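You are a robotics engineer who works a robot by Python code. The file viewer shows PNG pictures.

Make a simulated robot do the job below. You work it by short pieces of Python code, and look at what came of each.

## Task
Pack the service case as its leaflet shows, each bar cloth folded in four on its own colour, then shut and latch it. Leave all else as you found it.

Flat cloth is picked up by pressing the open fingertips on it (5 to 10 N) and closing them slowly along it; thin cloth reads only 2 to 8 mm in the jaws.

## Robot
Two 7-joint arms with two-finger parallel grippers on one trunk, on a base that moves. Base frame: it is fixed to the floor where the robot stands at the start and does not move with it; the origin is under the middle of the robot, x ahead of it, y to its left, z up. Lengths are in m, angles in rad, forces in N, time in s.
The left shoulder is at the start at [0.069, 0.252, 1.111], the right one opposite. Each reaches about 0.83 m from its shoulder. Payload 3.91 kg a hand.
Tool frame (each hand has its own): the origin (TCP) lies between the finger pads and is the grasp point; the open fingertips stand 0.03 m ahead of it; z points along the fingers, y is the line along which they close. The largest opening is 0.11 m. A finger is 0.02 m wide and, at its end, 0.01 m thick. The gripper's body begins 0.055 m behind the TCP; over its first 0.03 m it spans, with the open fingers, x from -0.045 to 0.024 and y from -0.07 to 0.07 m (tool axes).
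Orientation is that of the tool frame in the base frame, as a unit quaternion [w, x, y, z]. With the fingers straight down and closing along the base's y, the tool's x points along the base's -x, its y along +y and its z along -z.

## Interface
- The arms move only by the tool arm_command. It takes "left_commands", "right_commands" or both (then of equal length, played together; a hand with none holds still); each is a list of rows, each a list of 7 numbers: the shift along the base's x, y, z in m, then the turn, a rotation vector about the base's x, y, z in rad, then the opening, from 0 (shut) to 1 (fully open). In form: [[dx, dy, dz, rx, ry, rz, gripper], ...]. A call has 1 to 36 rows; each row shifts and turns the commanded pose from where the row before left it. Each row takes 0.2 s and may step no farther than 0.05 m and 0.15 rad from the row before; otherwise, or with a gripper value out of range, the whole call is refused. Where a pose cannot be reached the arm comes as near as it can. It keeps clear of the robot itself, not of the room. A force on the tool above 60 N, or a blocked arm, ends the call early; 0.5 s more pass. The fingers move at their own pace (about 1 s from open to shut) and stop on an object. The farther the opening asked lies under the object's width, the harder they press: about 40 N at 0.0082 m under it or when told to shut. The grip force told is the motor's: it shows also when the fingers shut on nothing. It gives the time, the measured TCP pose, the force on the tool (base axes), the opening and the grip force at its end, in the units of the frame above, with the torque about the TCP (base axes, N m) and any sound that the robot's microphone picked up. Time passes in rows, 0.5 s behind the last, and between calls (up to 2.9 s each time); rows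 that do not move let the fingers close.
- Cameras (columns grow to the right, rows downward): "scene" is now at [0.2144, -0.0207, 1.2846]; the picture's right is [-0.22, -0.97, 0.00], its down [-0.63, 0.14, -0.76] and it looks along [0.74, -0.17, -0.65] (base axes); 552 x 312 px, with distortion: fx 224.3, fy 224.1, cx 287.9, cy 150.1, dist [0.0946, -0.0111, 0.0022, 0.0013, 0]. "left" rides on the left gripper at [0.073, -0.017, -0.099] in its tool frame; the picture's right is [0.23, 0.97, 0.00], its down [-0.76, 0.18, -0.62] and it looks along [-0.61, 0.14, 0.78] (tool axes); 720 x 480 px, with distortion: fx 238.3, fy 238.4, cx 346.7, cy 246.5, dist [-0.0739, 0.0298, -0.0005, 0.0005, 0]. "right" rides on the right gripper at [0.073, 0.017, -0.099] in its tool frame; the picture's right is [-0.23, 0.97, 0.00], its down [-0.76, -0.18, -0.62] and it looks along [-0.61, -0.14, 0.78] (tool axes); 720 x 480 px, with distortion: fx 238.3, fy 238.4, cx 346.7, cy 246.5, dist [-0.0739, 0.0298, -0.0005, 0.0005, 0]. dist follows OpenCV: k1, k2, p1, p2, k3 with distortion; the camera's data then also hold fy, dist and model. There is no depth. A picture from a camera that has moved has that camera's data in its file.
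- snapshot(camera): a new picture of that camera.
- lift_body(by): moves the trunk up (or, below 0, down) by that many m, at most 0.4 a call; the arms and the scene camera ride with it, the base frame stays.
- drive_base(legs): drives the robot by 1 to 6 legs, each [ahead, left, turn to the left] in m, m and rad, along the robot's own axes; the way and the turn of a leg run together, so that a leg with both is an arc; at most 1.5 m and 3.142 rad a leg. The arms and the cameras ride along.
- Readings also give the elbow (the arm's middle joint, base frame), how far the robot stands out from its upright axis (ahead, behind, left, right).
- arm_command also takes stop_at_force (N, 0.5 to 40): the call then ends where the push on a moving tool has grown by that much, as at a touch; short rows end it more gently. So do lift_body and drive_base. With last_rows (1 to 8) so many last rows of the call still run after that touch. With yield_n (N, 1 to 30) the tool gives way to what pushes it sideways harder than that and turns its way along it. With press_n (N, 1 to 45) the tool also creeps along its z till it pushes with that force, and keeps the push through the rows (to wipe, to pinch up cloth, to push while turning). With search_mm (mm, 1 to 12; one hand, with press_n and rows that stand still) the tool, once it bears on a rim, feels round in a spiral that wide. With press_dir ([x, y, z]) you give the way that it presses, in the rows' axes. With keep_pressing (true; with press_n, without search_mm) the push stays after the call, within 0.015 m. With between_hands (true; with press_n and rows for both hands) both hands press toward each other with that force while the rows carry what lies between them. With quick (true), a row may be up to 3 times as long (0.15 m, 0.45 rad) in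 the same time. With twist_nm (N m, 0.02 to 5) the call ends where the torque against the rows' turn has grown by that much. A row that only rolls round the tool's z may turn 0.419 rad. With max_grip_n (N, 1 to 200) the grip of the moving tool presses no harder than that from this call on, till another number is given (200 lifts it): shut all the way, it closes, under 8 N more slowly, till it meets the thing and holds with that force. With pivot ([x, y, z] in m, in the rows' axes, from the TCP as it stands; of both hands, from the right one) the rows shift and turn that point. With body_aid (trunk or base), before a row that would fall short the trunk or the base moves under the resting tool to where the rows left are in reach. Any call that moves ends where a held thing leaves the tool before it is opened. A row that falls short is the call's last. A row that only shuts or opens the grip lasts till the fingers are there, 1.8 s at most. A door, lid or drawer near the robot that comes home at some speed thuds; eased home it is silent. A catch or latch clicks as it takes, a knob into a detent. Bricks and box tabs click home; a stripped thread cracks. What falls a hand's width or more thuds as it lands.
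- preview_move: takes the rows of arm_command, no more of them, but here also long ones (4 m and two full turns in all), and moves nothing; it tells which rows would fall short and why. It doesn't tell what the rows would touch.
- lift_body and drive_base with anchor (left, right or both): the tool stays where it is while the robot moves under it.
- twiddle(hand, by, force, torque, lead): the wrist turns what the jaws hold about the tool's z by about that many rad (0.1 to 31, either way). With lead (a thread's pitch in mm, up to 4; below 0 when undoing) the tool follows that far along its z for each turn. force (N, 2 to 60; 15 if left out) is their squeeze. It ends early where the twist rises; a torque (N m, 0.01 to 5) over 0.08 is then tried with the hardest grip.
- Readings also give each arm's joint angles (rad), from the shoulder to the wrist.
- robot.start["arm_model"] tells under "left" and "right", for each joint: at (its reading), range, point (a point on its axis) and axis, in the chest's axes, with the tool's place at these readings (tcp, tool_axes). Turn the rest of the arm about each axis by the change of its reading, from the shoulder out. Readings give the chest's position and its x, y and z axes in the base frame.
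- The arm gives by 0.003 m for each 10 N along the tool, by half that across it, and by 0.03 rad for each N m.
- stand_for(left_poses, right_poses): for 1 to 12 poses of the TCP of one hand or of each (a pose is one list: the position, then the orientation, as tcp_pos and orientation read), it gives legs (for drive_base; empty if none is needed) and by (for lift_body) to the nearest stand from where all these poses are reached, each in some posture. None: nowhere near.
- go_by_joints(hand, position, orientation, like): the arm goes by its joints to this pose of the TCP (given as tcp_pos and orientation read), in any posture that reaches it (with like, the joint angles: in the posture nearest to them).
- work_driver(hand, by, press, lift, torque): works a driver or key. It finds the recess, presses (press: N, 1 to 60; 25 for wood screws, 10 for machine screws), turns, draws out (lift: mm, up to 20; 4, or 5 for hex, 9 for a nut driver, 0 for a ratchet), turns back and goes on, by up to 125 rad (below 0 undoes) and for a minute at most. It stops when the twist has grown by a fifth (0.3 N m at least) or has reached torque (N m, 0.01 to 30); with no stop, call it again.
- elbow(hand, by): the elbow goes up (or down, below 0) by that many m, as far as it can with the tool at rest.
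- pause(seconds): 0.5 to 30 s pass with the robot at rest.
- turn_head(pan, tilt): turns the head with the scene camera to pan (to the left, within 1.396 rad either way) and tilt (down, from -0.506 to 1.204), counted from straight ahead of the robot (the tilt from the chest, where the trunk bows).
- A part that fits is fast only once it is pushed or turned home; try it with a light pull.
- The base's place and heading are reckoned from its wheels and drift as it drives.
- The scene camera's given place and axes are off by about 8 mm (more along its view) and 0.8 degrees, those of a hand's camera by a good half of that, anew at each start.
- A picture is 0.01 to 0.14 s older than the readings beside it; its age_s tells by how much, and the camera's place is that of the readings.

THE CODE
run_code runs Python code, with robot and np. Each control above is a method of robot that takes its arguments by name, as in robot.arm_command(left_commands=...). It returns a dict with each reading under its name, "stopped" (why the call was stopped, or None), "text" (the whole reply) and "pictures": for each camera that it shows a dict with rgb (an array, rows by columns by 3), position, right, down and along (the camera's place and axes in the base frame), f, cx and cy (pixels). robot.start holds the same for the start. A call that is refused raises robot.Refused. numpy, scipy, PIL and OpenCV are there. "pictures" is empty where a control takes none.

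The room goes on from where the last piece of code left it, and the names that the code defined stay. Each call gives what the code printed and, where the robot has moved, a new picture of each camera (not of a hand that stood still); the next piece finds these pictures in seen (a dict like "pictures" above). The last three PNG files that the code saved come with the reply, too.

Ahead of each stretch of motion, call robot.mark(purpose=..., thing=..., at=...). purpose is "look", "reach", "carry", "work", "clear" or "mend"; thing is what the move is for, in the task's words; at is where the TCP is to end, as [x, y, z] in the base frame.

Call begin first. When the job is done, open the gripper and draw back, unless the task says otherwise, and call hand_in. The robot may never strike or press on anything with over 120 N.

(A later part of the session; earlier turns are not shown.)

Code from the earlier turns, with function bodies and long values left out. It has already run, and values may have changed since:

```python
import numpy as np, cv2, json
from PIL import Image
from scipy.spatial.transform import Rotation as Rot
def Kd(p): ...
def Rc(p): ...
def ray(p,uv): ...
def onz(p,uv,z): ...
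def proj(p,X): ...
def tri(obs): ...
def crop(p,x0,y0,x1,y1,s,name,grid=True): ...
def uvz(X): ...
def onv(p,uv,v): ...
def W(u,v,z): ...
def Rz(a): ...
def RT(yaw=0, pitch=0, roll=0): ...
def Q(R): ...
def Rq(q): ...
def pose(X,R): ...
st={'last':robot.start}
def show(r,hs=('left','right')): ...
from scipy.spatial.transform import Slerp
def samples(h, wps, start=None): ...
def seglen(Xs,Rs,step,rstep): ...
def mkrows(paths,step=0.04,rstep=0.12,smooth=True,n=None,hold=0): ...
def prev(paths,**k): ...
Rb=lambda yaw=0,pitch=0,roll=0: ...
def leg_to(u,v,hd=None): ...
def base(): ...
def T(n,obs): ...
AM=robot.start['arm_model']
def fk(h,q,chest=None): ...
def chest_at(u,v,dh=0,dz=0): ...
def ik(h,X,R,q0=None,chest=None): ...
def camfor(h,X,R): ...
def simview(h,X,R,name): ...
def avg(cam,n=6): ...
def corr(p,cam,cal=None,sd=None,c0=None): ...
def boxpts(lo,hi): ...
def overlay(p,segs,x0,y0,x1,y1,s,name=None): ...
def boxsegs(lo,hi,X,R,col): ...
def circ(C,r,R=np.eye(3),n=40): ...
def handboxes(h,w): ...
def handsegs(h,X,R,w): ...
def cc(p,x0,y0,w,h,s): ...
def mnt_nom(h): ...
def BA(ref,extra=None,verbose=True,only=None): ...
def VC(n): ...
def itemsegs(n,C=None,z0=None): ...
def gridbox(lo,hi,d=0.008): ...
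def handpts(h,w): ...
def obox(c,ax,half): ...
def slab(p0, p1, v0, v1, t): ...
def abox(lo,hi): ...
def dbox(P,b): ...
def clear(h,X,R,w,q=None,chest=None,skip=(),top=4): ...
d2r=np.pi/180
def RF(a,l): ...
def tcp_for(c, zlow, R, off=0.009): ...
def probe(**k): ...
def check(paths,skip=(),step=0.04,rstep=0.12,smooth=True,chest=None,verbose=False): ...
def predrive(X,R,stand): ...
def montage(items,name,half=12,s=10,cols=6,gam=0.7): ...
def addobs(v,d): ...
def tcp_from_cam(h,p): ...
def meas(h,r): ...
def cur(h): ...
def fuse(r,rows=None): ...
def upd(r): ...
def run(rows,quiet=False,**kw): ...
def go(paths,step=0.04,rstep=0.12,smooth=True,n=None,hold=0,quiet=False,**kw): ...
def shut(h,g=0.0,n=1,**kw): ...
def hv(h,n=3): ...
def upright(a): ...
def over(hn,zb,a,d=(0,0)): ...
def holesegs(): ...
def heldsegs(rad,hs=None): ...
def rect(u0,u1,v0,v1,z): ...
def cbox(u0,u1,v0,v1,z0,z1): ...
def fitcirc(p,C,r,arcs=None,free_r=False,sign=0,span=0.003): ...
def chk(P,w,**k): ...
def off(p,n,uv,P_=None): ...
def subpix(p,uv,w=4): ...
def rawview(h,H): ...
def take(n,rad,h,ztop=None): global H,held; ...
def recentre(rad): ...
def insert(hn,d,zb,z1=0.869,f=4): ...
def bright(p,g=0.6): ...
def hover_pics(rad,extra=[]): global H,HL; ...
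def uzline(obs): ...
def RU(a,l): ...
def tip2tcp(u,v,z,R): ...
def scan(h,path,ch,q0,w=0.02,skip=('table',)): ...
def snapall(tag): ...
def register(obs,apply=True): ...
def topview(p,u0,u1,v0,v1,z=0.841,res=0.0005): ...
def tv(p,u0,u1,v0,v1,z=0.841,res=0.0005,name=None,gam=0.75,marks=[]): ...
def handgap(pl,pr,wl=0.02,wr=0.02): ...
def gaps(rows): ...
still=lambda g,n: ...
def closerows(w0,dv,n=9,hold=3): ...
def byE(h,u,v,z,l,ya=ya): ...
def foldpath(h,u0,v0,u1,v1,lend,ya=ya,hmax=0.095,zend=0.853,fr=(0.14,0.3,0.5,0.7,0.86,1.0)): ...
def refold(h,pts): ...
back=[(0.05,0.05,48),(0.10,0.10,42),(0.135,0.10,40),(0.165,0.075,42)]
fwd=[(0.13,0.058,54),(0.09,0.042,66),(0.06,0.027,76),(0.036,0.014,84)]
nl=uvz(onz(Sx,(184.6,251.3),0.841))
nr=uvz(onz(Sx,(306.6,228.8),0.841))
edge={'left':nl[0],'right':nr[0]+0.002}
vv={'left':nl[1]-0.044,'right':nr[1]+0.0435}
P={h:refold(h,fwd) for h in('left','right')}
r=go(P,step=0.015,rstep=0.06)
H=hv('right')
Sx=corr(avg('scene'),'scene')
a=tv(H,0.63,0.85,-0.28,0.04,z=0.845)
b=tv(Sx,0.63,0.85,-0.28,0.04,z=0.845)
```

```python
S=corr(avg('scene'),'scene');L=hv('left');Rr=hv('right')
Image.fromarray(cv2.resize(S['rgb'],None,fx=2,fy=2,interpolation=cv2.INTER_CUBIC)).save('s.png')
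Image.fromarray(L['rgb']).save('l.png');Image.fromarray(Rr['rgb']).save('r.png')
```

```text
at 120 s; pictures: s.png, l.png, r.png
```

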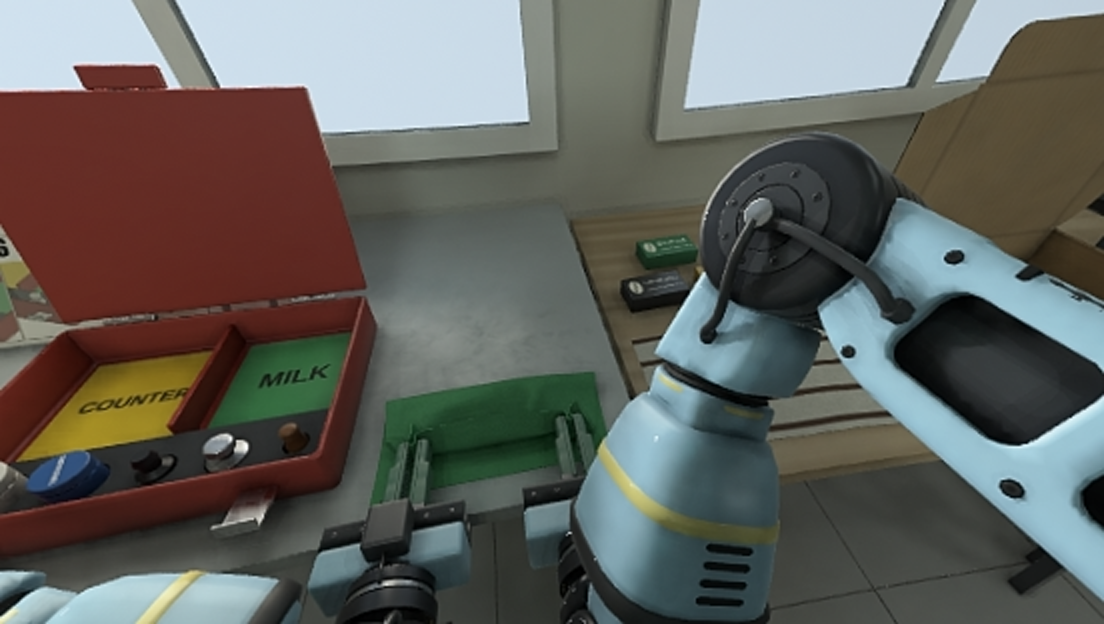

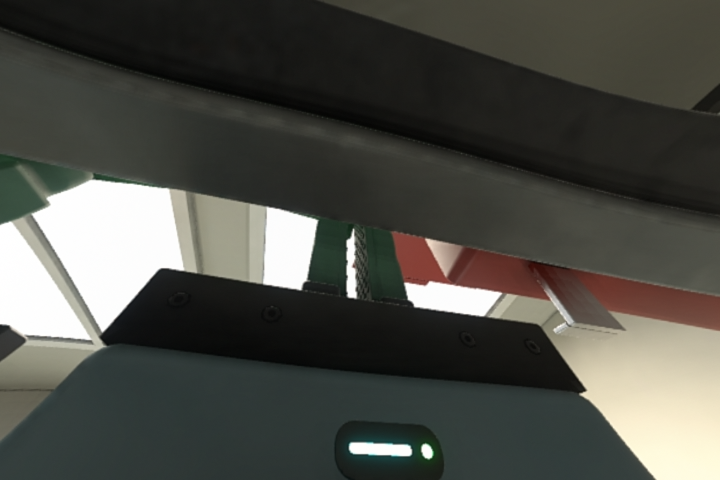

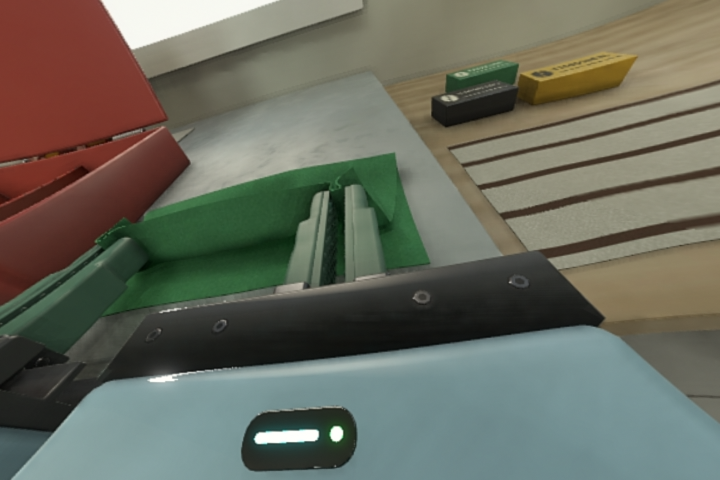

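```python
crop(bright(Rr,0.7),80,130,450,320,3,'a.png')
crop(bright(S,0.7),170,170,320,270,7,'b.png')
for h in ('left','right'):
    X,R=cur(h);print(h,uvz(X),'tip',uvz(X+0.03*R[:,2]),'x-ax',uvz(R[:,0]))
print(st['last']['text'])
```

```text
left [ 0.6909 -0.0307  0.8688] tip [ 0.7207 -0.0316  0.8657] x-ax [-0.1025  0.0023 -0.9947]
right [ 0.684  -0.1921  0.8695] tip [ 0.7138 -0.1931  0.8664] x-ax [ 0.1042 -0.0016  0.9946]
time: 120.1
left_tcp_pos: [0.6438, -0.2521, 0.8681]
left_orientation: [0.66, 0.134, 0.729, -0.122]
left_force: [0.3, 0.6, -0.3]
left_wrist_torque: [0.02, 0.0, -0.01]
left_grip_width: 0.0073
left_grasp_force: 17.6
left_joint angles: [1.836, 0.401, -2.154, 2.159, -0.37, -1.829, 2.018]
left_elbow: [0.6234, 0.0435, 1.0225]
right_tcp_pos: [0.5858, -0.4028, 0.87]
right_orientation: [0.122, 0.731, -0.133, 0.658]
right_force: [0.3, 0.3, 0.2]
right_wrist_torque: [0.03, 0.01, 0.01]
right_grip_width: 0.0077
right_grasp_force: 16.0
right_joint angles: [2.232, -0.087, -2.56, 2.138, -2.857, 1.974, 2.702]
right_elbow: [0.4737, -0.5012, 1.1415]
left joints allow a turn about the tool's z of: [5.585, -2.443]
right joints allow a turn about the tool's z of: [0.175, -5.585]
trunk travel left (down, up): [-0.378, 0.137]
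robot x, y, heading: [0.1591, -0.1838, -0.313]
stands out: [0.513, 0.299, 0.431, 0.312]
chest position: [0.208, -0.1994, 1.1228]
chest axes: [[0.834, -0.2695, -0.4815], [0.3075, 0.9515, 0.0001], [0.4581, -0.1482, 0.8764]]
head pan, tilt: [-0.225, 0.705]
at 120 s; pictures: a.png, b.png
```

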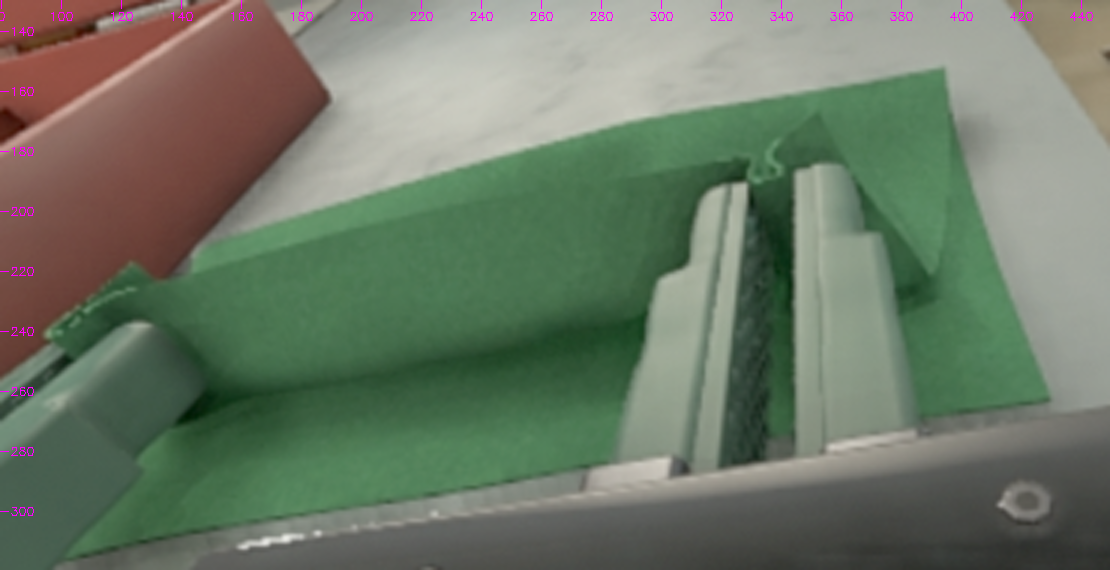

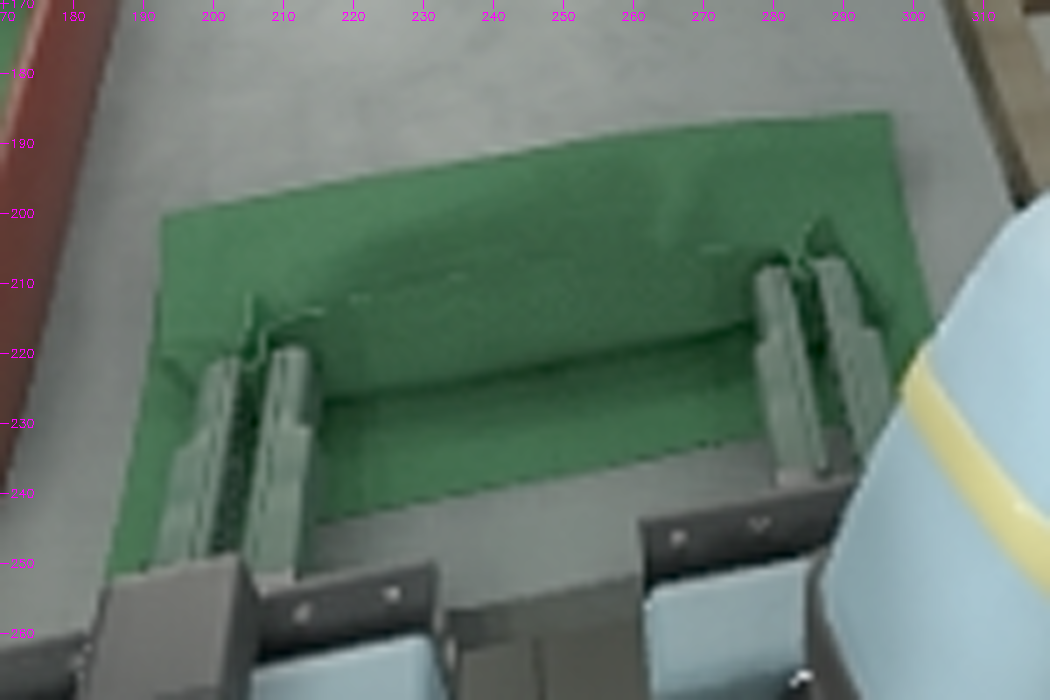

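```python
U=W(1,0,0);Vv=W(0,1,0)
du=[0.005,0.007,0.009,0.010,0.010,0.008];gs=[0.07,0.2,0.32,0.36,0.36,0.36];dz=[0,0,0.001,0.003,0.006,0.008]
rows={h:[[*(-U*d+np.array([0,0,z])+s*Vv*dv),0,0,0,g] for d,g,z,dv in zip(du,gs,dz,[0.001,0.002,0.002,0.001,0,0])] for h,s in(('left',1),('right',-1))}
r=robot.preview_move(**{h+'_commands':[[float(x) for x in w] for w in v] for h,v in rows.items()});print(r['text']);print(gaps(rows))
```

```text
right hand would fall short: row 3, 4, 5 (row 3: joint 3, 5, 6 at its end (1 is at the shoulder); short by 0.01 m and 0.0 rad; another posture of the arm reaches the last pose; with body_aid the robot looks for a place from which the rows are in reach)
[(0.038, 0.163), (0.042, 0.167), (0.045, 0.171), (0.047, 0.173), (0.047, 0.173), (0.047, 0.173)]
at 120 s; pictures: scene
```

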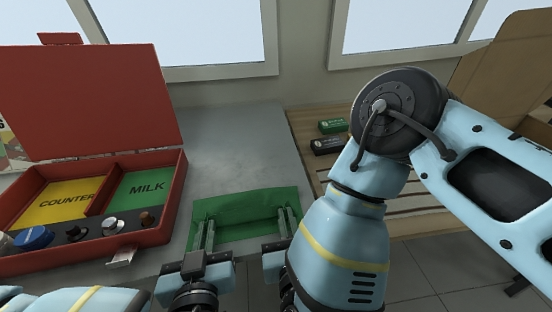

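```python
def tiprows(h,seq):
    # seq: (du,dv,dz of the fingertip, lean, grip), cumulative from now
    X0,R0=cur(h);T0=X0+0.03*R0[:,2];X,R=X0,R0;o=[]
    Rref=(RU if h=='left' else RF)(-1.7,84)
    for du,dv,dz,l,g in seq:
        R1=(RU if h=='left' else RF)(-1.7,l)@Rref.T@R0
        X1=T0+W(du,dv,dz)-0.03*R1[:,2]
        o.append([float(x) for x in [*(X1-X),*Rot.from_matrix(R1@R.T).as_rotvec(),g]]);X,R=X1,R1
    return o
rows={h:tiprows(h,[(-0.005,s*0.001,0,84,0.07),(-0.012,s*0.003,0,84,0.2),(-0.021,s*0.005,0.001,82,0.32),(-0.031,s*0.006,0.005,77,0.36),(-0.041,s*0.006,0.012,70,0.36),(-0.048,s*0.006,0.025,62,0.36),(-0.05,s*0.006,0.04,55,0.36)]) for h,s in(('left',1),('right',-1))}
r=robot.preview_move(**{h+'_commands':v for h,v in rows.items()});print(r['text']);print(gaps(rows))
for h in rows:
    X,R=cur(h);q=np.array(st['last'][h+'_joint angles'])
    for w in rows[h]:
        X=X+w[:3];R=Rot.from_rotvec(w[3:6]).as_matrix()@R;q,e1,e2=ik(h,X,R,q)
        print(h,uvz(X),q.round(2),round(e1,3),clear(h,X,R,w[6]*0.11,q,None,(),2))
```

```text
every row is in reach
[(0.038, 0.163), (0.042, 0.167), (0.045, 0.171), (0.047, 0.173), (0.047, 0.173), (0.047, 0.173), (0.047, 0.173)]
left [ 0.6859 -0.0297  0.8688] [ 1.83  0.4  -2.16  2.17 -0.37 -1.85  2.02] 0.0 [(0.015, 'fing', 'table'), (0.018, 'body', 'table')]
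left [ 0.6789 -0.0277  0.8688] [ 1.83  0.4  -2.17  2.19 -0.39 -1.87  2.01] 0.0 [(0.015, 'fing', 'table'), (0.024, 'body', 'table')]
left [ 0.67   -0.0257  0.8708] [ 1.83  0.41 -2.16  2.23 -0.36 -1.88  2.  ] 0.0 [(0.016, 'fing', 'table'), (0.034, 'body', 'table')]
left [ 0.6605 -0.0247  0.8774] [ 1.84  0.44 -2.11  2.3  -0.26 -1.87  1.97] 0.0 [(0.02, 'fing', 'table'), (0.042, 'fing', 'cF')]
left [ 0.6515 -0.0247  0.8879] [ 1.87  0.46 -2.03  2.37 -0.09 -1.85  1.94] 0.0 [(0.028, 'fing', 'table'), (0.045, 'fing', 'cF')]
left [ 0.6462 -0.0248  0.9047] [ 1.91  0.49 -1.91  2.43  0.14 -1.82  1.89] 0.0 [(0.041, 'fing', 'table'), (0.048, 'fing', 'cF')]
left [ 0.6461 -0.0248  0.9229] [ 1.95  0.52 -1.79  2.45  0.37 -1.79  1.85] 0.0 [(0.052, 'fing', 'cF'), (0.052, 'fing', 'cR')]
right [ 0.679  -0.1931  0.8695] [ 2.23 -0.09 -2.56  2.15 -2.86  1.99  2.71] 0.0 [(0.016, 'fing', 'table'), (0.025, 'body', 'table')]
right [ 0.672  -0.1951  0.8695] [ 2.23 -0.1  -2.57  2.17 -2.85  2.01  2.72] 0.001 [(0.016, 'fing', 'table'), (0.031, 'body', 'table')]
right [ 0.6631 -0.1971  0.8715] [ 2.25 -0.11 -2.56  2.21 -2.81  2.01  2.75] 0.0 [(0.017, 'fing', 'table'), (0.042, 'body', 'table')]
right [ 0.6536 -0.1981  0.8781] [ 2.29 -0.07 -2.51  2.28 -2.76  1.96  2.72] 0.0 [(0.021, 'fing', 'table'), (0.056, 'body', 'table')]
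right [ 0.6446 -0.1982  0.8886] [ 2.35 -0.01 -2.43  2.35 -2.69  1.86  2.67] 0.0 [(0.028, 'fing', 'table'), (0.074, 'body', 'table')]
right [ 0.6393 -0.1982  0.9054] [ 2.43  0.08 -2.33  2.41 -2.57  1.72  2.59] 0.0 [(0.042, 'fing', 'table'), (0.095, 'body', 'table')]
right [ 0.6392 -0.1983  0.9236] [ 2.5   0.17 -2.24  2.43 -2.44  1.58  2.48] 0.0 [(0.058, 'fing', 'table'), (0.114, 'body', 'table')]
at 120 s; pictures: scene
```

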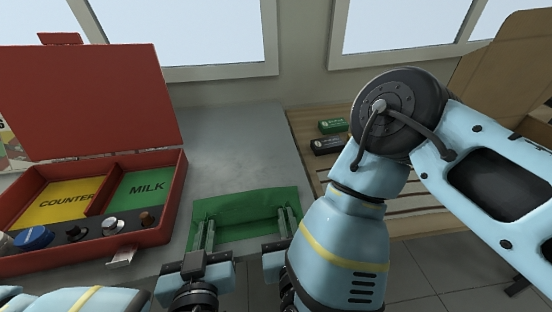

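```python
robot.mark(purpose='clear',thing='green bar cloth',at=[float(x) for x in W(0.639,-0.198,0.924)])
r=run(rows)
S=corr(avg('scene'),'scene');L=hv('left');Rr=hv('right')
a=tv(S,0.64,0.86,-0.29,0.07);b=tv(Rr,0.64,0.86,-0.29,0.07)
Image.fromarray(np.vstack([a,b])).save('a.png')
```

```text
t 122.1 stopped: None
left uvz [ 0.6459 -0.024   0.9247] z-ax [ 0.8159 -0.0287 -0.5774] y-ax [0.0363 0.9993 0.0015] F [0.1 0.1 0.7] T [ 0.02 -0.    0.  ] w 0.0393 gf 0.0
   q [1.862, 0.534, -1.705, 2.443, 0.339, -1.806, 1.759] elbow [0.5666 0.2802 1.0456]
right uvz [ 0.6381 -0.1972  0.925 ] z-ax [ 0.8161 -0.0294 -0.5772] y-ax [-0.0325 -0.9995  0.0048] F [0.1 1.1 0.4] T [-0.01  0.02 -0.01] w 0.0396 gf 0.0
   q [2.494, 0.168, -2.231, 2.424, -2.431, 1.585, 2.473] elbow [ 0.5938 -0.402   1.2323]
  > left joints allow a turn about the tool's z of: [5.76, -2.793]
  > right joints allow a turn about the tool's z of: [1.222, -1.571]
   est left [ 0.6464 -0.0247  0.9231] meanF 
   est right [ 0.6386 -0.1981  0.9238] meanF
at 122 s; pictures: scene, right, left, a.png
```

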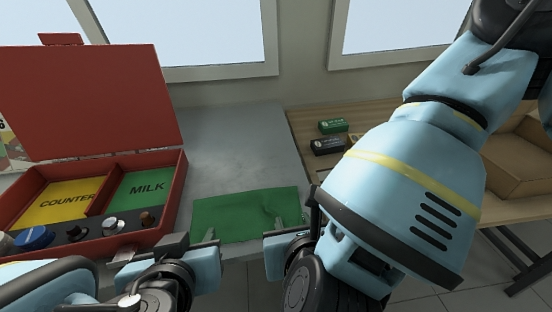

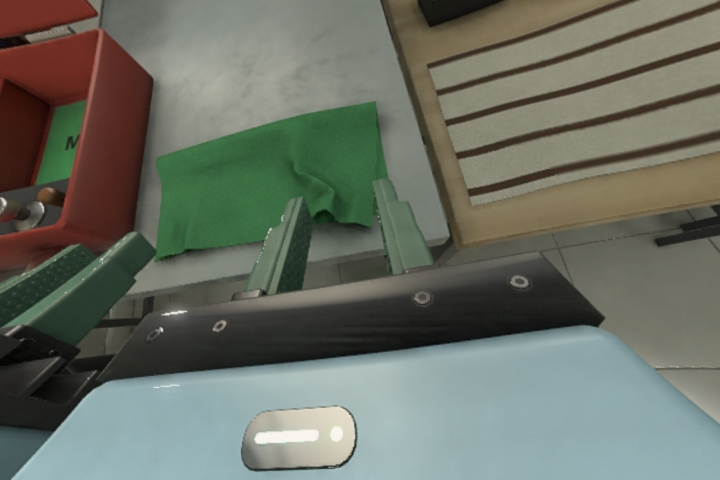

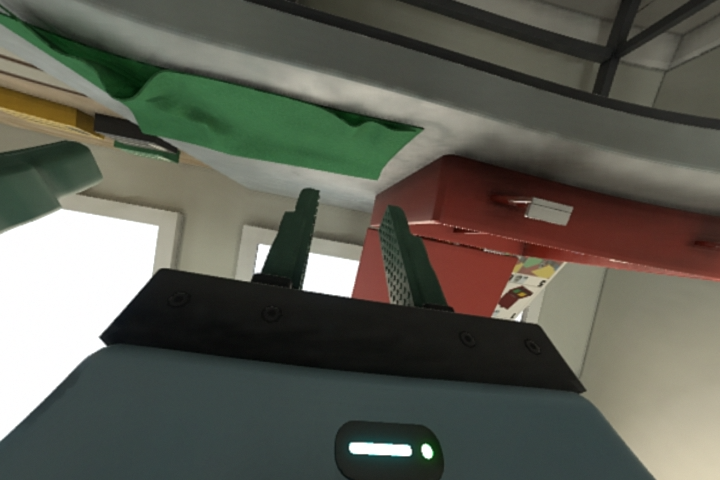

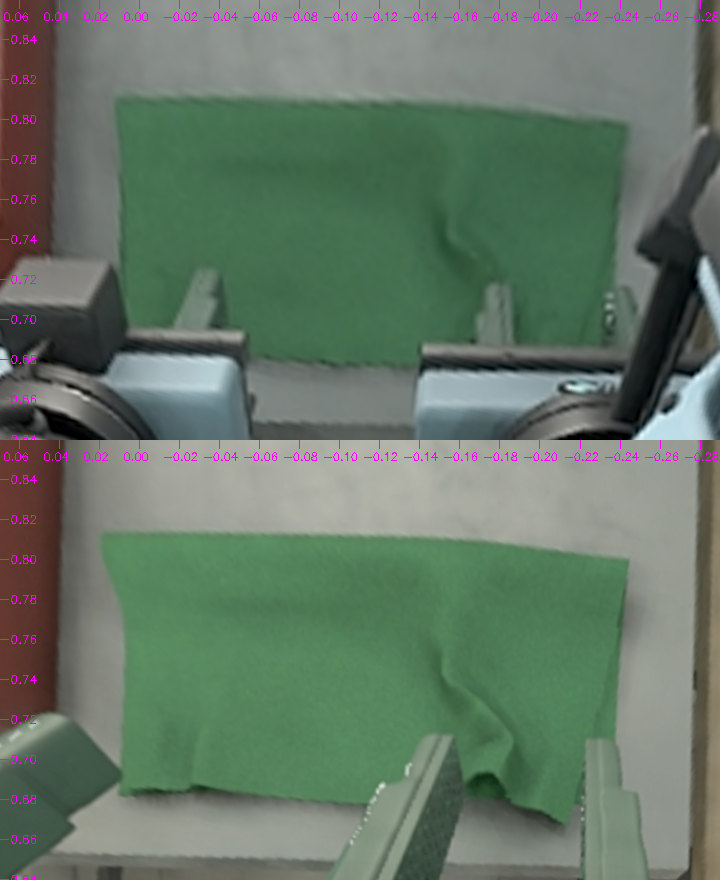

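```python
for h in('left','right'): print(h,np.array(AM[h]['range']).T)
def pair(u,v,z,psi,lam=0,s=15,d=0.085):
    e=W(np.cos(psi*d2r),np.sin(psi*d2r),0);Rt=Rot.from_rotvec(e*lam*d2r).as_matrix();o={}
    for h,sg,R in(('left',-1,RU(psi,s)),('right',1,RF(psi,-s))):
        R=Rt@R;o[h]=(W(u,v,z)+sg*d/2*e-0.03*R[:,2],R)
    return o
def segd(a,b,c,d,n=10):
    A=np.linspace(a,b,n);B=np.linspace(c,d,n);return np.linalg.norm(A[:,None]-B[None],axis=2).min()
def armgap(ql,qr,ch):
    Xl,Rl,Pl=fk('left',ql,ch);Xr,Rr_,Pr=fk('right',qr,ch)
    sl=[(Pl[3],Pl[5]),(Pl[5],Xl-0.12*Rl[:,2])];sr=[(Pr[3],Pr[5]),(Pr[5],Xr-0.12*Rr_[:,2])]
    return [round(segd(*a,*b),3) for a in sl for b in sr]
def pscan(seq,ch,q0=None,w=0.02,verbose=True):
    q={h:np.array(q0[h] if q0 else st['last'][h+'_joint angles']) for h in('left','right')};bad=0
    for S_ in seq:
        for h in q:
            q[h],e1,e2=ik(h,*S_[h],q[h],ch);bad=max(bad,e1+e2*0.1)
            if verbose: print(' ',h[0],uvz(S_[h][0]).round(3),q[h].round(2),round(e1,3),round(e2,2),clear(h,*S_[h],w,q[h],ch,skip=('table',),top=1))
        if verbose: print('     gap',handgap(S_['left'],S_['right']),armgap(q['left'],q['right'],ch))
    return q,bad
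b0,h0=base();print(b0,h0)
def ride(S_,u,v,dh):
    Z=Rz(dh-h0);return {h:(Z@(X-W(*b0,0))+W(u,v,0),Z@R) for h,(X,R) in S_.items()}
bu,bv,bh=0.33,-0.10,0.0
now=ride({h:cur(h) for h in('left','right')},bu,bv,bh)
def mid(A,B,f,up=0): return {h:(A[h][0]*(1-f)+B[h][0]*f+[0,0,up],Slerp([0,1],Rot.from_matrix([A[h][1],B[h][1]]))(f).as_matrix()) for h in A}
pre=pair(0.742,-0.113,0.88,-2)
seq=[now,mid(now,pre,0.5),pre,pair(0.742,-0.113,0.845,-2),pair(0.742,-0.113,0.95,-2),pair(0.76,-0.09,1.03,-20),pair(0.80,0.0,1.04,-50,8),pair(0.86,0.10,1.03,-80,18),pair(0.92,0.125,0.96,-90,25),pair(0.88,0.125,0.90,-90,25),pair(0.835,0.125,0.86,-90,20)]
pscan(seq,chest_at(bu,bv,bh))
```

```text
left [[-1.1519 -0.4014 -2.5656  0.0349 -2.8623 -2.0071 -3.002 ]
 [ 2.9671  2.5656  2.5656  2.5133  2.8623  2.0071  3.002 ]]
right [[-1.1519 -0.4014 -2.5656  0.0349 -2.8623 -2.0071 -3.002 ]
 [ 2.9671  2.5656  2.5656  2.5133  2.8623  2.0071  3.002 ]]
[ 0.21   -0.1223] 0.016867545706064246
  l [ 0.768 -0.01   0.923] [ 1.87  0.53 -1.7   2.45  0.34 -1.81  1.76] 0.0 0.0 [(0.029, 'fing', 'cR')]
  r [ 0.757 -0.183  0.924] [ 2.5   0.17 -2.23  2.43 -2.43  1.59  2.47] 0.0 0.0 [(0.166, 'body', 'cF')]
     gap (0.047, 0.173) [np.float64(0.173), np.float64(0.173), np.float64(0.173), np.float64(0.173)]
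  l [ 0.73  -0.061  0.916] [ 1.82  0.35 -1.51  2.34  0.78 -1.89  1.78] 0.0 0.0 [(0.065, 'upper', 'cF')]
  r [ 0.775 -0.149  0.916] [ 2.39  0.34 -1.93  2.09 -1.79  1.28  1.83] 0.0 0.0 [(0.142, 'body', 'cR')]
     gap (0.001, 0.128) [np.float64(0.129), np.float64(0.129), np.float64(0.124), np.float64(0.115)]
  l [ 0.692 -0.111  0.909] [ 1.76  0.17 -1.38  2.15  1.11 -1.93  1.8 ] 0.0 0.0 [(0.045, 'upper', 'cF')]
  r [ 0.792 -0.115  0.909] [ 2.15  0.24 -1.72  1.54 -1.24  1.51  1.3 ] 0.0 0.0 [(0.112, 'body', 'cR')]
     gap (0.045, 0.199) [np.float64(0.188), np.float64(0.185), np.float64(0.184), np.float64(0.163)]
  l [ 0.692 -0.111  0.874] [ 1.71  0.19 -1.45  2.14  1.03 -1.87  1.79] 0.0 0.0 [(0.028, 'upper', 'cF')]
  r [ 0.792 -0.115  0.874] [ 2.09  0.23 -1.75  1.53 -1.29  1.46  1.29] 0.0 0.0 [(0.098, 'body', 'cR')]
     gap (0.045, 0.199) [np.float64(0.188), np.float64(0.187), np.float64(0.185), np.float64(0.163)]
  l [ 0.692 -0.111  0.979] [ 1.88  0.13 -1.25  2.14  1.3  -2.01  1.84] 0.0 0.0 [(0.09, 'upper', 'cF')]
  r [ 0.792 -0.115  0.979] [ 2.25  0.24 -1.64  1.53 -1.15  1.61  1.32] 0.0 0.0 [(0.146, 'fing', 'cR')]
     gap (0.045, 0.199) [np.float64(0.187), np.float64(0.181), np.float64(0.181), np.float64(0.163)]
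  l [ 0.713 -0.073  1.059] [ 2.    0.26 -1.05  2.13  1.5  -2.01  1.43] 0.0 0.0 [(0.134, 'upper', 'cF')]
  r [ 0.807 -0.107  1.059] [ 2.37  0.23 -1.59  1.42 -1.03  1.66  1.57] 0.0 0.0 [(0.18, 'body', 'lid')]
     gap (0.045, 0.199) [np.float64(0.198), np.float64(0.192), np.float64(0.19), np.float64(0.163)]
  l [0.765 0.036 1.069] [ 1.95  0.6  -0.94  2.15  1.51 -1.96  0.56] 0.0 0.0 [(0.125, 'upper', 'cF')]
  r [ 0.829 -0.041  1.069] [ 2.41  0.16 -1.62  1.39 -1.09  1.39  2.08] 0.0 0.0 [(0.144, 'body', 'lid')]
     gap (0.045, 0.199) [np.float64(0.199), np.float64(0.192), np.float64(0.192), np.float64(0.163)]
  l [0.842 0.148 1.058] [ 1.83  0.91 -0.86  1.99  1.45 -1.74 -0.46] 0.0 0.0 [(0.124, 'fing', 'lid')]
  r [0.86  0.049 1.058] [ 2.48 -0.07 -1.73  1.27 -1.3   1.15  2.7 ] 0.0 0.0 [(0.107, 'fing', 'lid')]
     gap (0.045, 0.199) [np.float64(0.199), np.float64(0.192), np.float64(0.192), np.float64(0.163)]
  l [0.908 0.175 0.986] [ 1.68  0.94 -0.91  1.83  1.31 -1.45 -0.86] 0.0 0.0 [(0.04, 'fing', 'lid')]
  r [0.908 0.075 0.986] [ 2.39 -0.22 -1.89  1.12 -1.49  1.    2.89] 0.0 0.0 [(0.04, 'fing', 'lid')]
     gap (0.045, 0.199) [np.float64(0.199), np.float64(0.192), np.float64(0.192), np.float64(0.163)]
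  l [0.868 0.175 0.926] [ 1.52  1.05 -0.94  1.99  1.25 -1.32 -0.79] 0.0 0.0 [(0.028, 'fing', 'div')]
  r [0.868 0.075 0.926] [ 1.97 -0.14 -1.5   1.31 -2.09  1.31  3.  ] 0.0 0.0 [(0.021, 'fing', 'cR')]
     gap (0.045, 0.199) [np.float64(0.199), np.float64(0.192), np.float64(0.192), np.float64(0.163)]
  l [0.825 0.175 0.887] [ 1.44  1.12 -0.97  2.09  1.25 -1.29 -0.73] 0.0 0.0 [(0.01, 'fing', 'foam')]
  r [0.825 0.075 0.887] [ 1.76 -0.14 -1.37  1.41 -2.25  1.46  3.  ] 0.0 0.0 [(0.01, 'fing', 'cR')]
     gap (0.045, 0.199) [np.float64(0.199), np.float64(0.192), np.float64(0.192), np.float64(0.163)]
at 122 s; pictures: none, as the robot has not moved
```

```python
def unride(S_,u,v,dh):
    b0,h0=base();Z=Rz(h0-dh);return {h:(Z@(X-W(u,v,0))+W(*b0,0),Z@R) for h,(X,R) in S_.items()}
def ride(S_,u,v,dh):
    b0,h0=base();Z=Rz(dh-h0);return {h:(Z@(X-W(*b0,0))+W(u,v,0),Z@R) for h,(X,R) in S_.items()}
def seqrows(seq,g=0.1,start=None):
    rows={}
    for h in seq[0]:
        X,R=start[h] if start else cur(h);rows[h]=[]
        for S_ in seq:
            X1,R1=S_[h];rows[h].append([float(x) for x in [*(X1-X),*Rot.from_matrix(R1@R.T).as_rotvec(),g]]);X,R=X1,R1
    return rows
def pv(seq,g=0.1):
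    rows=seqrows(seq,g);r=robot.preview_move(**{h+'_commands':v for h,v in rows.items()});return r['text']
def lerp(A,B,f): return mid(A,B,f)
tail=[pair(0.742,-0.113,0.88,-2),pair(0.742,-0.113,0.845,-2),pair(0.742,-0.113,0.95,-2),pair(0.76,-0.09,1.03,-20),pair(0.80,0.0,1.04,-50,8),pair(0.86,0.10,1.03,-80,18),pair(0.92,0.125,0.96,-90,25),pair(0.88,0.125,0.90,-90,25),pair(0.835,0.125,0.86,-90,20)]
for bu,bv,bh in[(0.33,-0.10,0),(0.33,-0.05,0),(0.33,-0.03,-0.15),(0.30,-0.05,-0.1),(0.33,0.0,-0.25),(0.30,-0.12,0)]:
    now=ride({h:cur(h) for h in('left','right')},bu,bv,bh)
    m=mid(now,tail[0],0.5);m['left']=(m['left'][0]+W(-0.03,0.03,0),m['left'][1]);m['right']=(m['right'][0]+W(0.02,-0.03,0),m['right'][1])
    seq=[m]+tail
    print((bu,bv,bh),pv([unride(s,bu,bv,bh) for s in seq]))
    q,bad=pscan(seq,chest_at(bu,bv,bh),verbose=False);print('   ',round(bad,3),q['left'].round(2),q['right'].round(2))
```

```text
(0.33, -0.1, 0) every row is in reach
    0.007 [ 1.44  1.12 -0.97  2.09  1.25 -1.29 -0.73] [ 2.61 -0.4  -2.36  1.39 -1.03  0.52  3.  ]
(0.33, -0.05, 0) every row is in reach
    0.002 [ 1.5   0.99 -1.04  2.11  1.18 -1.34 -0.6 ] [ 2.76 -0.4  -2.5   1.58 -0.92  0.32  3.  ]
(0.33, -0.03, -0.15) every row is in reach
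    0.0 [ 1.45  1.21 -1.04  2.25  1.17 -1.27 -0.47] [ 1.92 -0.1  -1.56  1.48 -2.03  1.27  3.  ]
(0.3, -0.05, -0.1) every row is in reach
    0.0 [ 1.48  1.11 -1.03  2.09  1.21 -1.28 -0.61] [ 2.48 -0.3  -2.22  1.35 -1.29  0.64  3.  ]
(0.33, 0.0, -0.25) every row is in reach
    0.0 [ 1.46  1.3  -1.07  2.34  1.14 -1.24 -0.34] [ 2.5  -0.32 -2.17  1.46 -1.36  0.62  3.  ]
(0.3, -0.12, 0) right hand would fall short: row 8 (row 8: the arm would meet the robot's body; short by 0.04 m and 0.087 rad; another posture of the arm reaches the last pose; with body_aid the robot looks for a place from which the rows are in reach)
    0.0 [ 1.5   1.1  -1.02  1.96  1.3  -1.26 -0.84] [ 2.48 -0.4  -2.28  1.2  -1.16  0.66  3.  ]
at 122 s; pictures: scene
```

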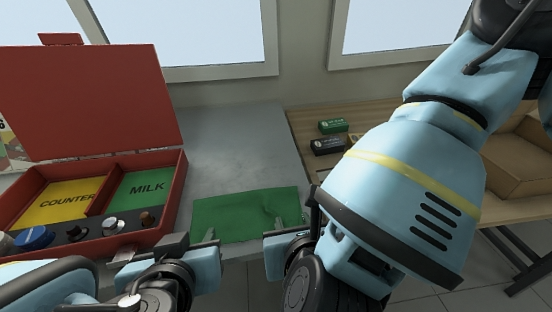

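```python
for bu,bv,bh in[(0.32,-0.04,-0.12),(0.31,-0.07,-0.12)]:
    print('=====',bu,bv,bh)
    for f in(0.5,1):
        b0,h0=base();u_,v_,h_=b0[0]+(bu-b0[0])*f,b0[1]+(bv-b0[1])*f,h0+(bh-h0)*f
        now=ride({h:cur(h) for h in('left','right')},u_,v_,h_)
        for h in now: print(h,uvz(now[h][0]),clear(h,*now[h],0.04,np.array(st['last'][h+'_joint angles']),chest_at(u_,v_,h_),top=3))
    m=mid(now,tail[0],0.5);m['left']=(m['left'][0]+W(-0.03,0.03,0),m['left'][1]);m['right']=(m['right'][0]+W(0.02,-0.03,0),m['right'][1])
    pscan([m]+tail,chest_at(bu,bv,bh))
    print(pv([unride(s,bu,bv,bh) for s in [m]+tail]))
```

```text
===== 0.32 -0.04 -0.12
left [ 0.707  -0.0137  0.9231] [(0.024, 'fing', 'cF'), (0.024, 'fing', 'cR'), (0.048, 'fing', 'foam')]
right [ 0.6874 -0.1861  0.9238] [(0.058, 'fing', 'table'), (0.086, 'body', 'table'), (0.12, 'neck', 'table')]
left [ 0.7656 -0.0029  0.9231] [(0.015, 'fing', 'cR'), (0.038, 'body', 'cF'), (0.038, 'body', 'cR')]
right [ 0.7342 -0.1737  0.9238] [(0.058, 'fing', 'table'), (0.081, 'body', 'table'), (0.106, 'neck', 'table')]
  l [ 0.699 -0.027  0.916] [ 1.8   0.36 -1.5   2.44  0.79 -1.99  1.89] 0.0 0.0 [(0.045, 'fing', 'cF')]
  r [ 0.783 -0.174  0.916] [ 2.4   0.42 -1.97  2.04 -1.79  1.23  1.64] 0.0 0.0 [(0.162, 'body', 'cR')]
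     gap (0.06, 0.198) [np.float64(0.199), np.float64(0.199), np.float64(0.188), np.float64(0.184)]
  l [ 0.692 -0.111  0.909] [ 1.74  0.11 -1.35  2.05  1.08 -1.96  1.86] 0.0 0.0 [(0.041, 'upper', 'cF')]
  r [ 0.792 -0.115  0.909] [ 2.16  0.21 -1.75  1.46 -1.23  1.53  1.13] 0.0 0.0 [(0.112, 'body', 'cR')]
     gap (0.045, 0.199) [np.float64(0.174), np.float64(0.181), np.float64(0.172), np.float64(0.163)]
  l [ 0.692 -0.111  0.874] [ 1.69  0.13 -1.42  2.04  1.01 -1.91  1.85] 0.0 0.0 [(0.023, 'upper', 'cF')]
  r [ 0.792 -0.115  0.874] [ 2.11  0.2  -1.78  1.45 -1.27  1.48  1.12] 0.0 0.0 [(0.098, 'body', 'cR')]
     gap (0.045, 0.199) [np.float64(0.175), np.float64(0.184), np.float64(0.173), np.float64(0.163)]
  l [ 0.692 -0.111  0.979] [ 1.9   0.09 -1.26  2.04  1.28 -2.01  1.91] 0.0 0.0 [(0.098, 'upper', 'cF')]
  r [ 0.792 -0.115  0.979] [ 2.27  0.21 -1.68  1.45 -1.14  1.64  1.14] 0.0 0.0 [(0.146, 'fing', 'cR')]
     gap (0.045, 0.199) [np.float64(0.172), np.float64(0.177), np.float64(0.168), np.float64(0.163)]
  l [ 0.713 -0.073  1.059] [ 2.03  0.22 -1.09  2.06  1.47 -2.01  1.52] 0.0 0.0 [(0.142, 'upper', 'cF')]
  r [ 0.807 -0.107  1.059] [ 2.39  0.19 -1.63  1.33 -1.02  1.7   1.4 ] 0.0 0.0 [(0.18, 'body', 'lid')]
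     gap (0.045, 0.199) [np.float64(0.191), np.float64(0.192), np.float64(0.183), np.float64(0.163)]
  l [0.765 0.036 1.069] [ 1.98  0.57 -0.98  2.15  1.5  -1.98  0.71] 0.0 0.0 [(0.132, 'upper', 'cF')]
  r [ 0.829 -0.041  1.069] [ 2.42  0.13 -1.64  1.32 -1.04  1.41  1.91] 0.0 0.0 [(0.144, 'body', 'lid')]
     gap (0.045, 0.199) [np.float64(0.199), np.float64(0.192), np.float64(0.192), np.float64(0.163)]
  l [0.842 0.148 1.058] [ 1.86  0.94 -0.9   2.07  1.44 -1.74 -0.29] 0.0 0.0 [(0.124, 'fing', 'lid')]
  r [0.86  0.049 1.058] [ 2.49 -0.07 -1.75  1.26 -1.23  1.12  2.55] 0.0 0.0 [(0.107, 'fing', 'lid')]
     gap (0.045, 0.199) [np.float64(0.199), np.float64(0.192), np.float64(0.192), np.float64(0.163)]
  l [0.908 0.175 0.986] [ 1.69  1.01 -0.95  1.93  1.29 -1.44 -0.69] 0.0 0.0 [(0.04, 'fing', 'lid')]
  r [0.908 0.075 0.986] [ 2.4  -0.22 -1.9   1.12 -1.42  0.95  2.76] 0.0 0.0 [(0.04, 'fing', 'lid')]
     gap (0.045, 0.199) [np.float64(0.199), np.float64(0.192), np.float64(0.192), np.float64(0.163)]
  l [0.868 0.175 0.926] [ 1.55  1.11 -0.99  2.09  1.19 -1.31 -0.6 ] 0.0 0.0 [(0.028, 'fing', 'div')]
  r [0.868 0.075 0.926] [ 2.28 -0.16 -1.88  1.33 -1.7   0.95  3.  ] 0.0 0.0 [(0.021, 'fing', 'cR')]
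     gap (0.045, 0.199) [np.float64(0.199), np.float64(0.192), np.float64(0.192), np.float64(0.163)]
  l [0.825 0.175 0.887] [ 1.46  1.16 -1.03  2.19  1.19 -1.28 -0.53] 0.0 0.0 [(0.01, 'fing', 'foam')]
  r [0.825 0.075 0.887] [ 1.94 -0.1  -1.58  1.44 -2.01  1.25  3.  ] 0.0 0.0 [(0.01, 'fing', 'cR')]
     gap (0.045, 0.199) [np.float64(0.199), np.float64(0.192), np.float64(0.192), np.float64(0.163)]
every row is in reach
===== 0.31 -0.07 -0.12
left [ 0.702  -0.0287  0.9231] [(0.038, 'fing', 'cF'), (0.038, 'fing', 'cR'), (0.057, 'fing', 'table')]
right [ 0.6824 -0.2011  0.9238] [(0.058, 'fing', 'table'), (0.088, 'body', 'table'), (0.123, 'neck', 'table')]
left [ 0.7556 -0.0329  0.9231] [(0.038, 'body', 'cF'), (0.038, 'body', 'cR'), (0.042, 'fing', 'cR')]
right [ 0.7242 -0.2037  0.9238] [(0.058, 'fing', 'table'), (0.081, 'body', 'table'), (0.107, 'neck', 'table')]
  l [ 0.694 -0.042  0.916] [ 1.81  0.42 -1.51  2.46  0.79 -1.96  1.88] 0.0 0.0 [(0.061, 'fing', 'cF')]
  r [ 0.778 -0.189  0.916] [ 2.38  0.38 -1.95  2.   -1.78  1.25  1.65] 0.0 0.0 [(0.176, 'body', 'cR')]
     gap (0.06, 0.198) [np.float64(0.199), np.float64(0.199), np.float64(0.188), np.float64(0.184)]
  l [ 0.692 -0.111  0.909] [ 1.76  0.22 -1.35  2.12  1.11 -1.93  1.84] 0.0 0.0 [(0.047, 'upper', 'cF')]
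  r [ 0.792 -0.115  0.909] [ 2.14  0.11 -1.71  1.35 -1.24  1.56  1.13] 0.0 0.0 [(0.112, 'body', 'cR')]
     gap (0.045, 0.199) [np.float64(0.173), np.float64(0.183), np.float64(0.171), np.float64(0.163)]
  l [ 0.692 -0.111  0.874] [ 1.71  0.23 -1.42  2.11  1.03 -1.88  1.83] 0.0 0.0 [(0.029, 'upper', 'cF')]
  r [ 0.792 -0.115  0.874] [ 2.08  0.11 -1.75  1.34 -1.28  1.51  1.12] 0.0 0.0 [(0.098, 'body', 'cR')]
     gap (0.045, 0.199) [np.float64(0.173), np.float64(0.186), np.float64(0.171), np.float64(0.163)]
  l [ 0.692 -0.111  0.979] [ 1.89  0.18 -1.24  2.11  1.29 -2.01  1.87] 0.0 0.0 [(0.094, 'upper', 'cF')]
  r [ 0.792 -0.115  0.979] [ 2.24  0.11 -1.65  1.34 -1.16  1.66  1.14] 0.0 0.0 [(0.146, 'fing', 'cR')]
     gap (0.045, 0.199) [np.float64(0.171), np.float64(0.179), np.float64(0.167), np.float64(0.163)]
  l [ 0.713 -0.073  1.059] [ 2.01  0.31 -1.07  2.11  1.49 -2.01  1.48] 0.0 0.0 [(0.139, 'upper', 'cF')]
  r [ 0.807 -0.107  1.059] [ 2.36  0.09 -1.59  1.21 -1.05  1.72  1.39] 0.0 0.0 [(0.18, 'body', 'lid')]
     gap (0.045, 0.199) [np.float64(0.19), np.float64(0.192), np.float64(0.182), np.float64(0.163)]
  l [0.765 0.036 1.069] [ 1.96  0.67 -0.95  2.16  1.51 -1.97  0.63] 0.0 0.0 [(0.128, 'upper', 'cF')]
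  r [ 0.829 -0.041  1.069] [ 2.39  0.03 -1.6   1.2  -1.07  1.45  1.91] 0.0 0.0 [(0.144, 'body', 'lid')]
     gap (0.045, 0.199) [np.float64(0.199), np.float64(0.192), np.float64(0.192), np.float64(0.163)]
  l [0.842 0.148 1.058] [ 1.84  1.01 -0.87  2.03  1.46 -1.72 -0.39] 0.0 0.0 [(0.124, 'fing', 'lid')]
  r [0.86  0.049 1.058] [ 2.45 -0.18 -1.71  1.11 -1.26  1.16  2.51] 0.0 0.0 [(0.107, 'fing', 'lid')]
     gap (0.045, 0.199) [np.float64(0.199), np.float64(0.192), np.float64(0.192), np.float64(0.163)]
  l [0.908 0.175 0.986] [ 1.67  1.05 -0.92  1.88  1.32 -1.42 -0.78] 0.0 0.0 [(0.04, 'fing', 'lid')]
  r [0.908 0.075 0.986] [ 2.34 -0.33 -1.86  0.93 -1.42  1.    2.68] 0.0 0.0 [(0.04, 'fing', 'lid')]
     gap (0.045, 0.199) [np.float64(0.199), np.float64(0.192), np.float64(0.192), np.float64(0.163)]
  l [0.868 0.175 0.926] [ 1.52  1.16 -0.97  2.04  1.24 -1.27 -0.69] 0.0 0.0 [(0.028, 'fing', 'div')]
  r [0.868 0.075 0.926] [ 2.32 -0.29 -1.96  1.17 -1.55  0.89  2.93] 0.0 0.0 [(0.021, 'fing', 'cR')]
     gap (0.045, 0.199) [np.float64(0.199), np.float64(0.192), np.float64(0.192), np.float64(0.163)]
  l [0.825 0.175 0.887] [ 1.44  1.23 -1.    2.14  1.25 -1.23 -0.63] 0.0 0.0 [(0.01, 'fing', 'foam')]
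  r [0.825 0.075 0.887] [ 2.47 -0.37 -2.2   1.29 -1.28  0.67  3.  ] 0.0 0.0 [(0.01, 'fing', 'cR')]
     gap (0.045, 0.199) [np.float64(0.199), np.float64(0.192), np.float64(0.192), np.float64(0.163)]
right hand would fall short: row 8 (row 8: the arm would meet the robot's body; short by 0.04 m and 0.087 rad; another posture of the arm reaches the last pose; with body_aid the robot looks for a place from which the rows are in reach)
at 122 s; pictures: scene
```

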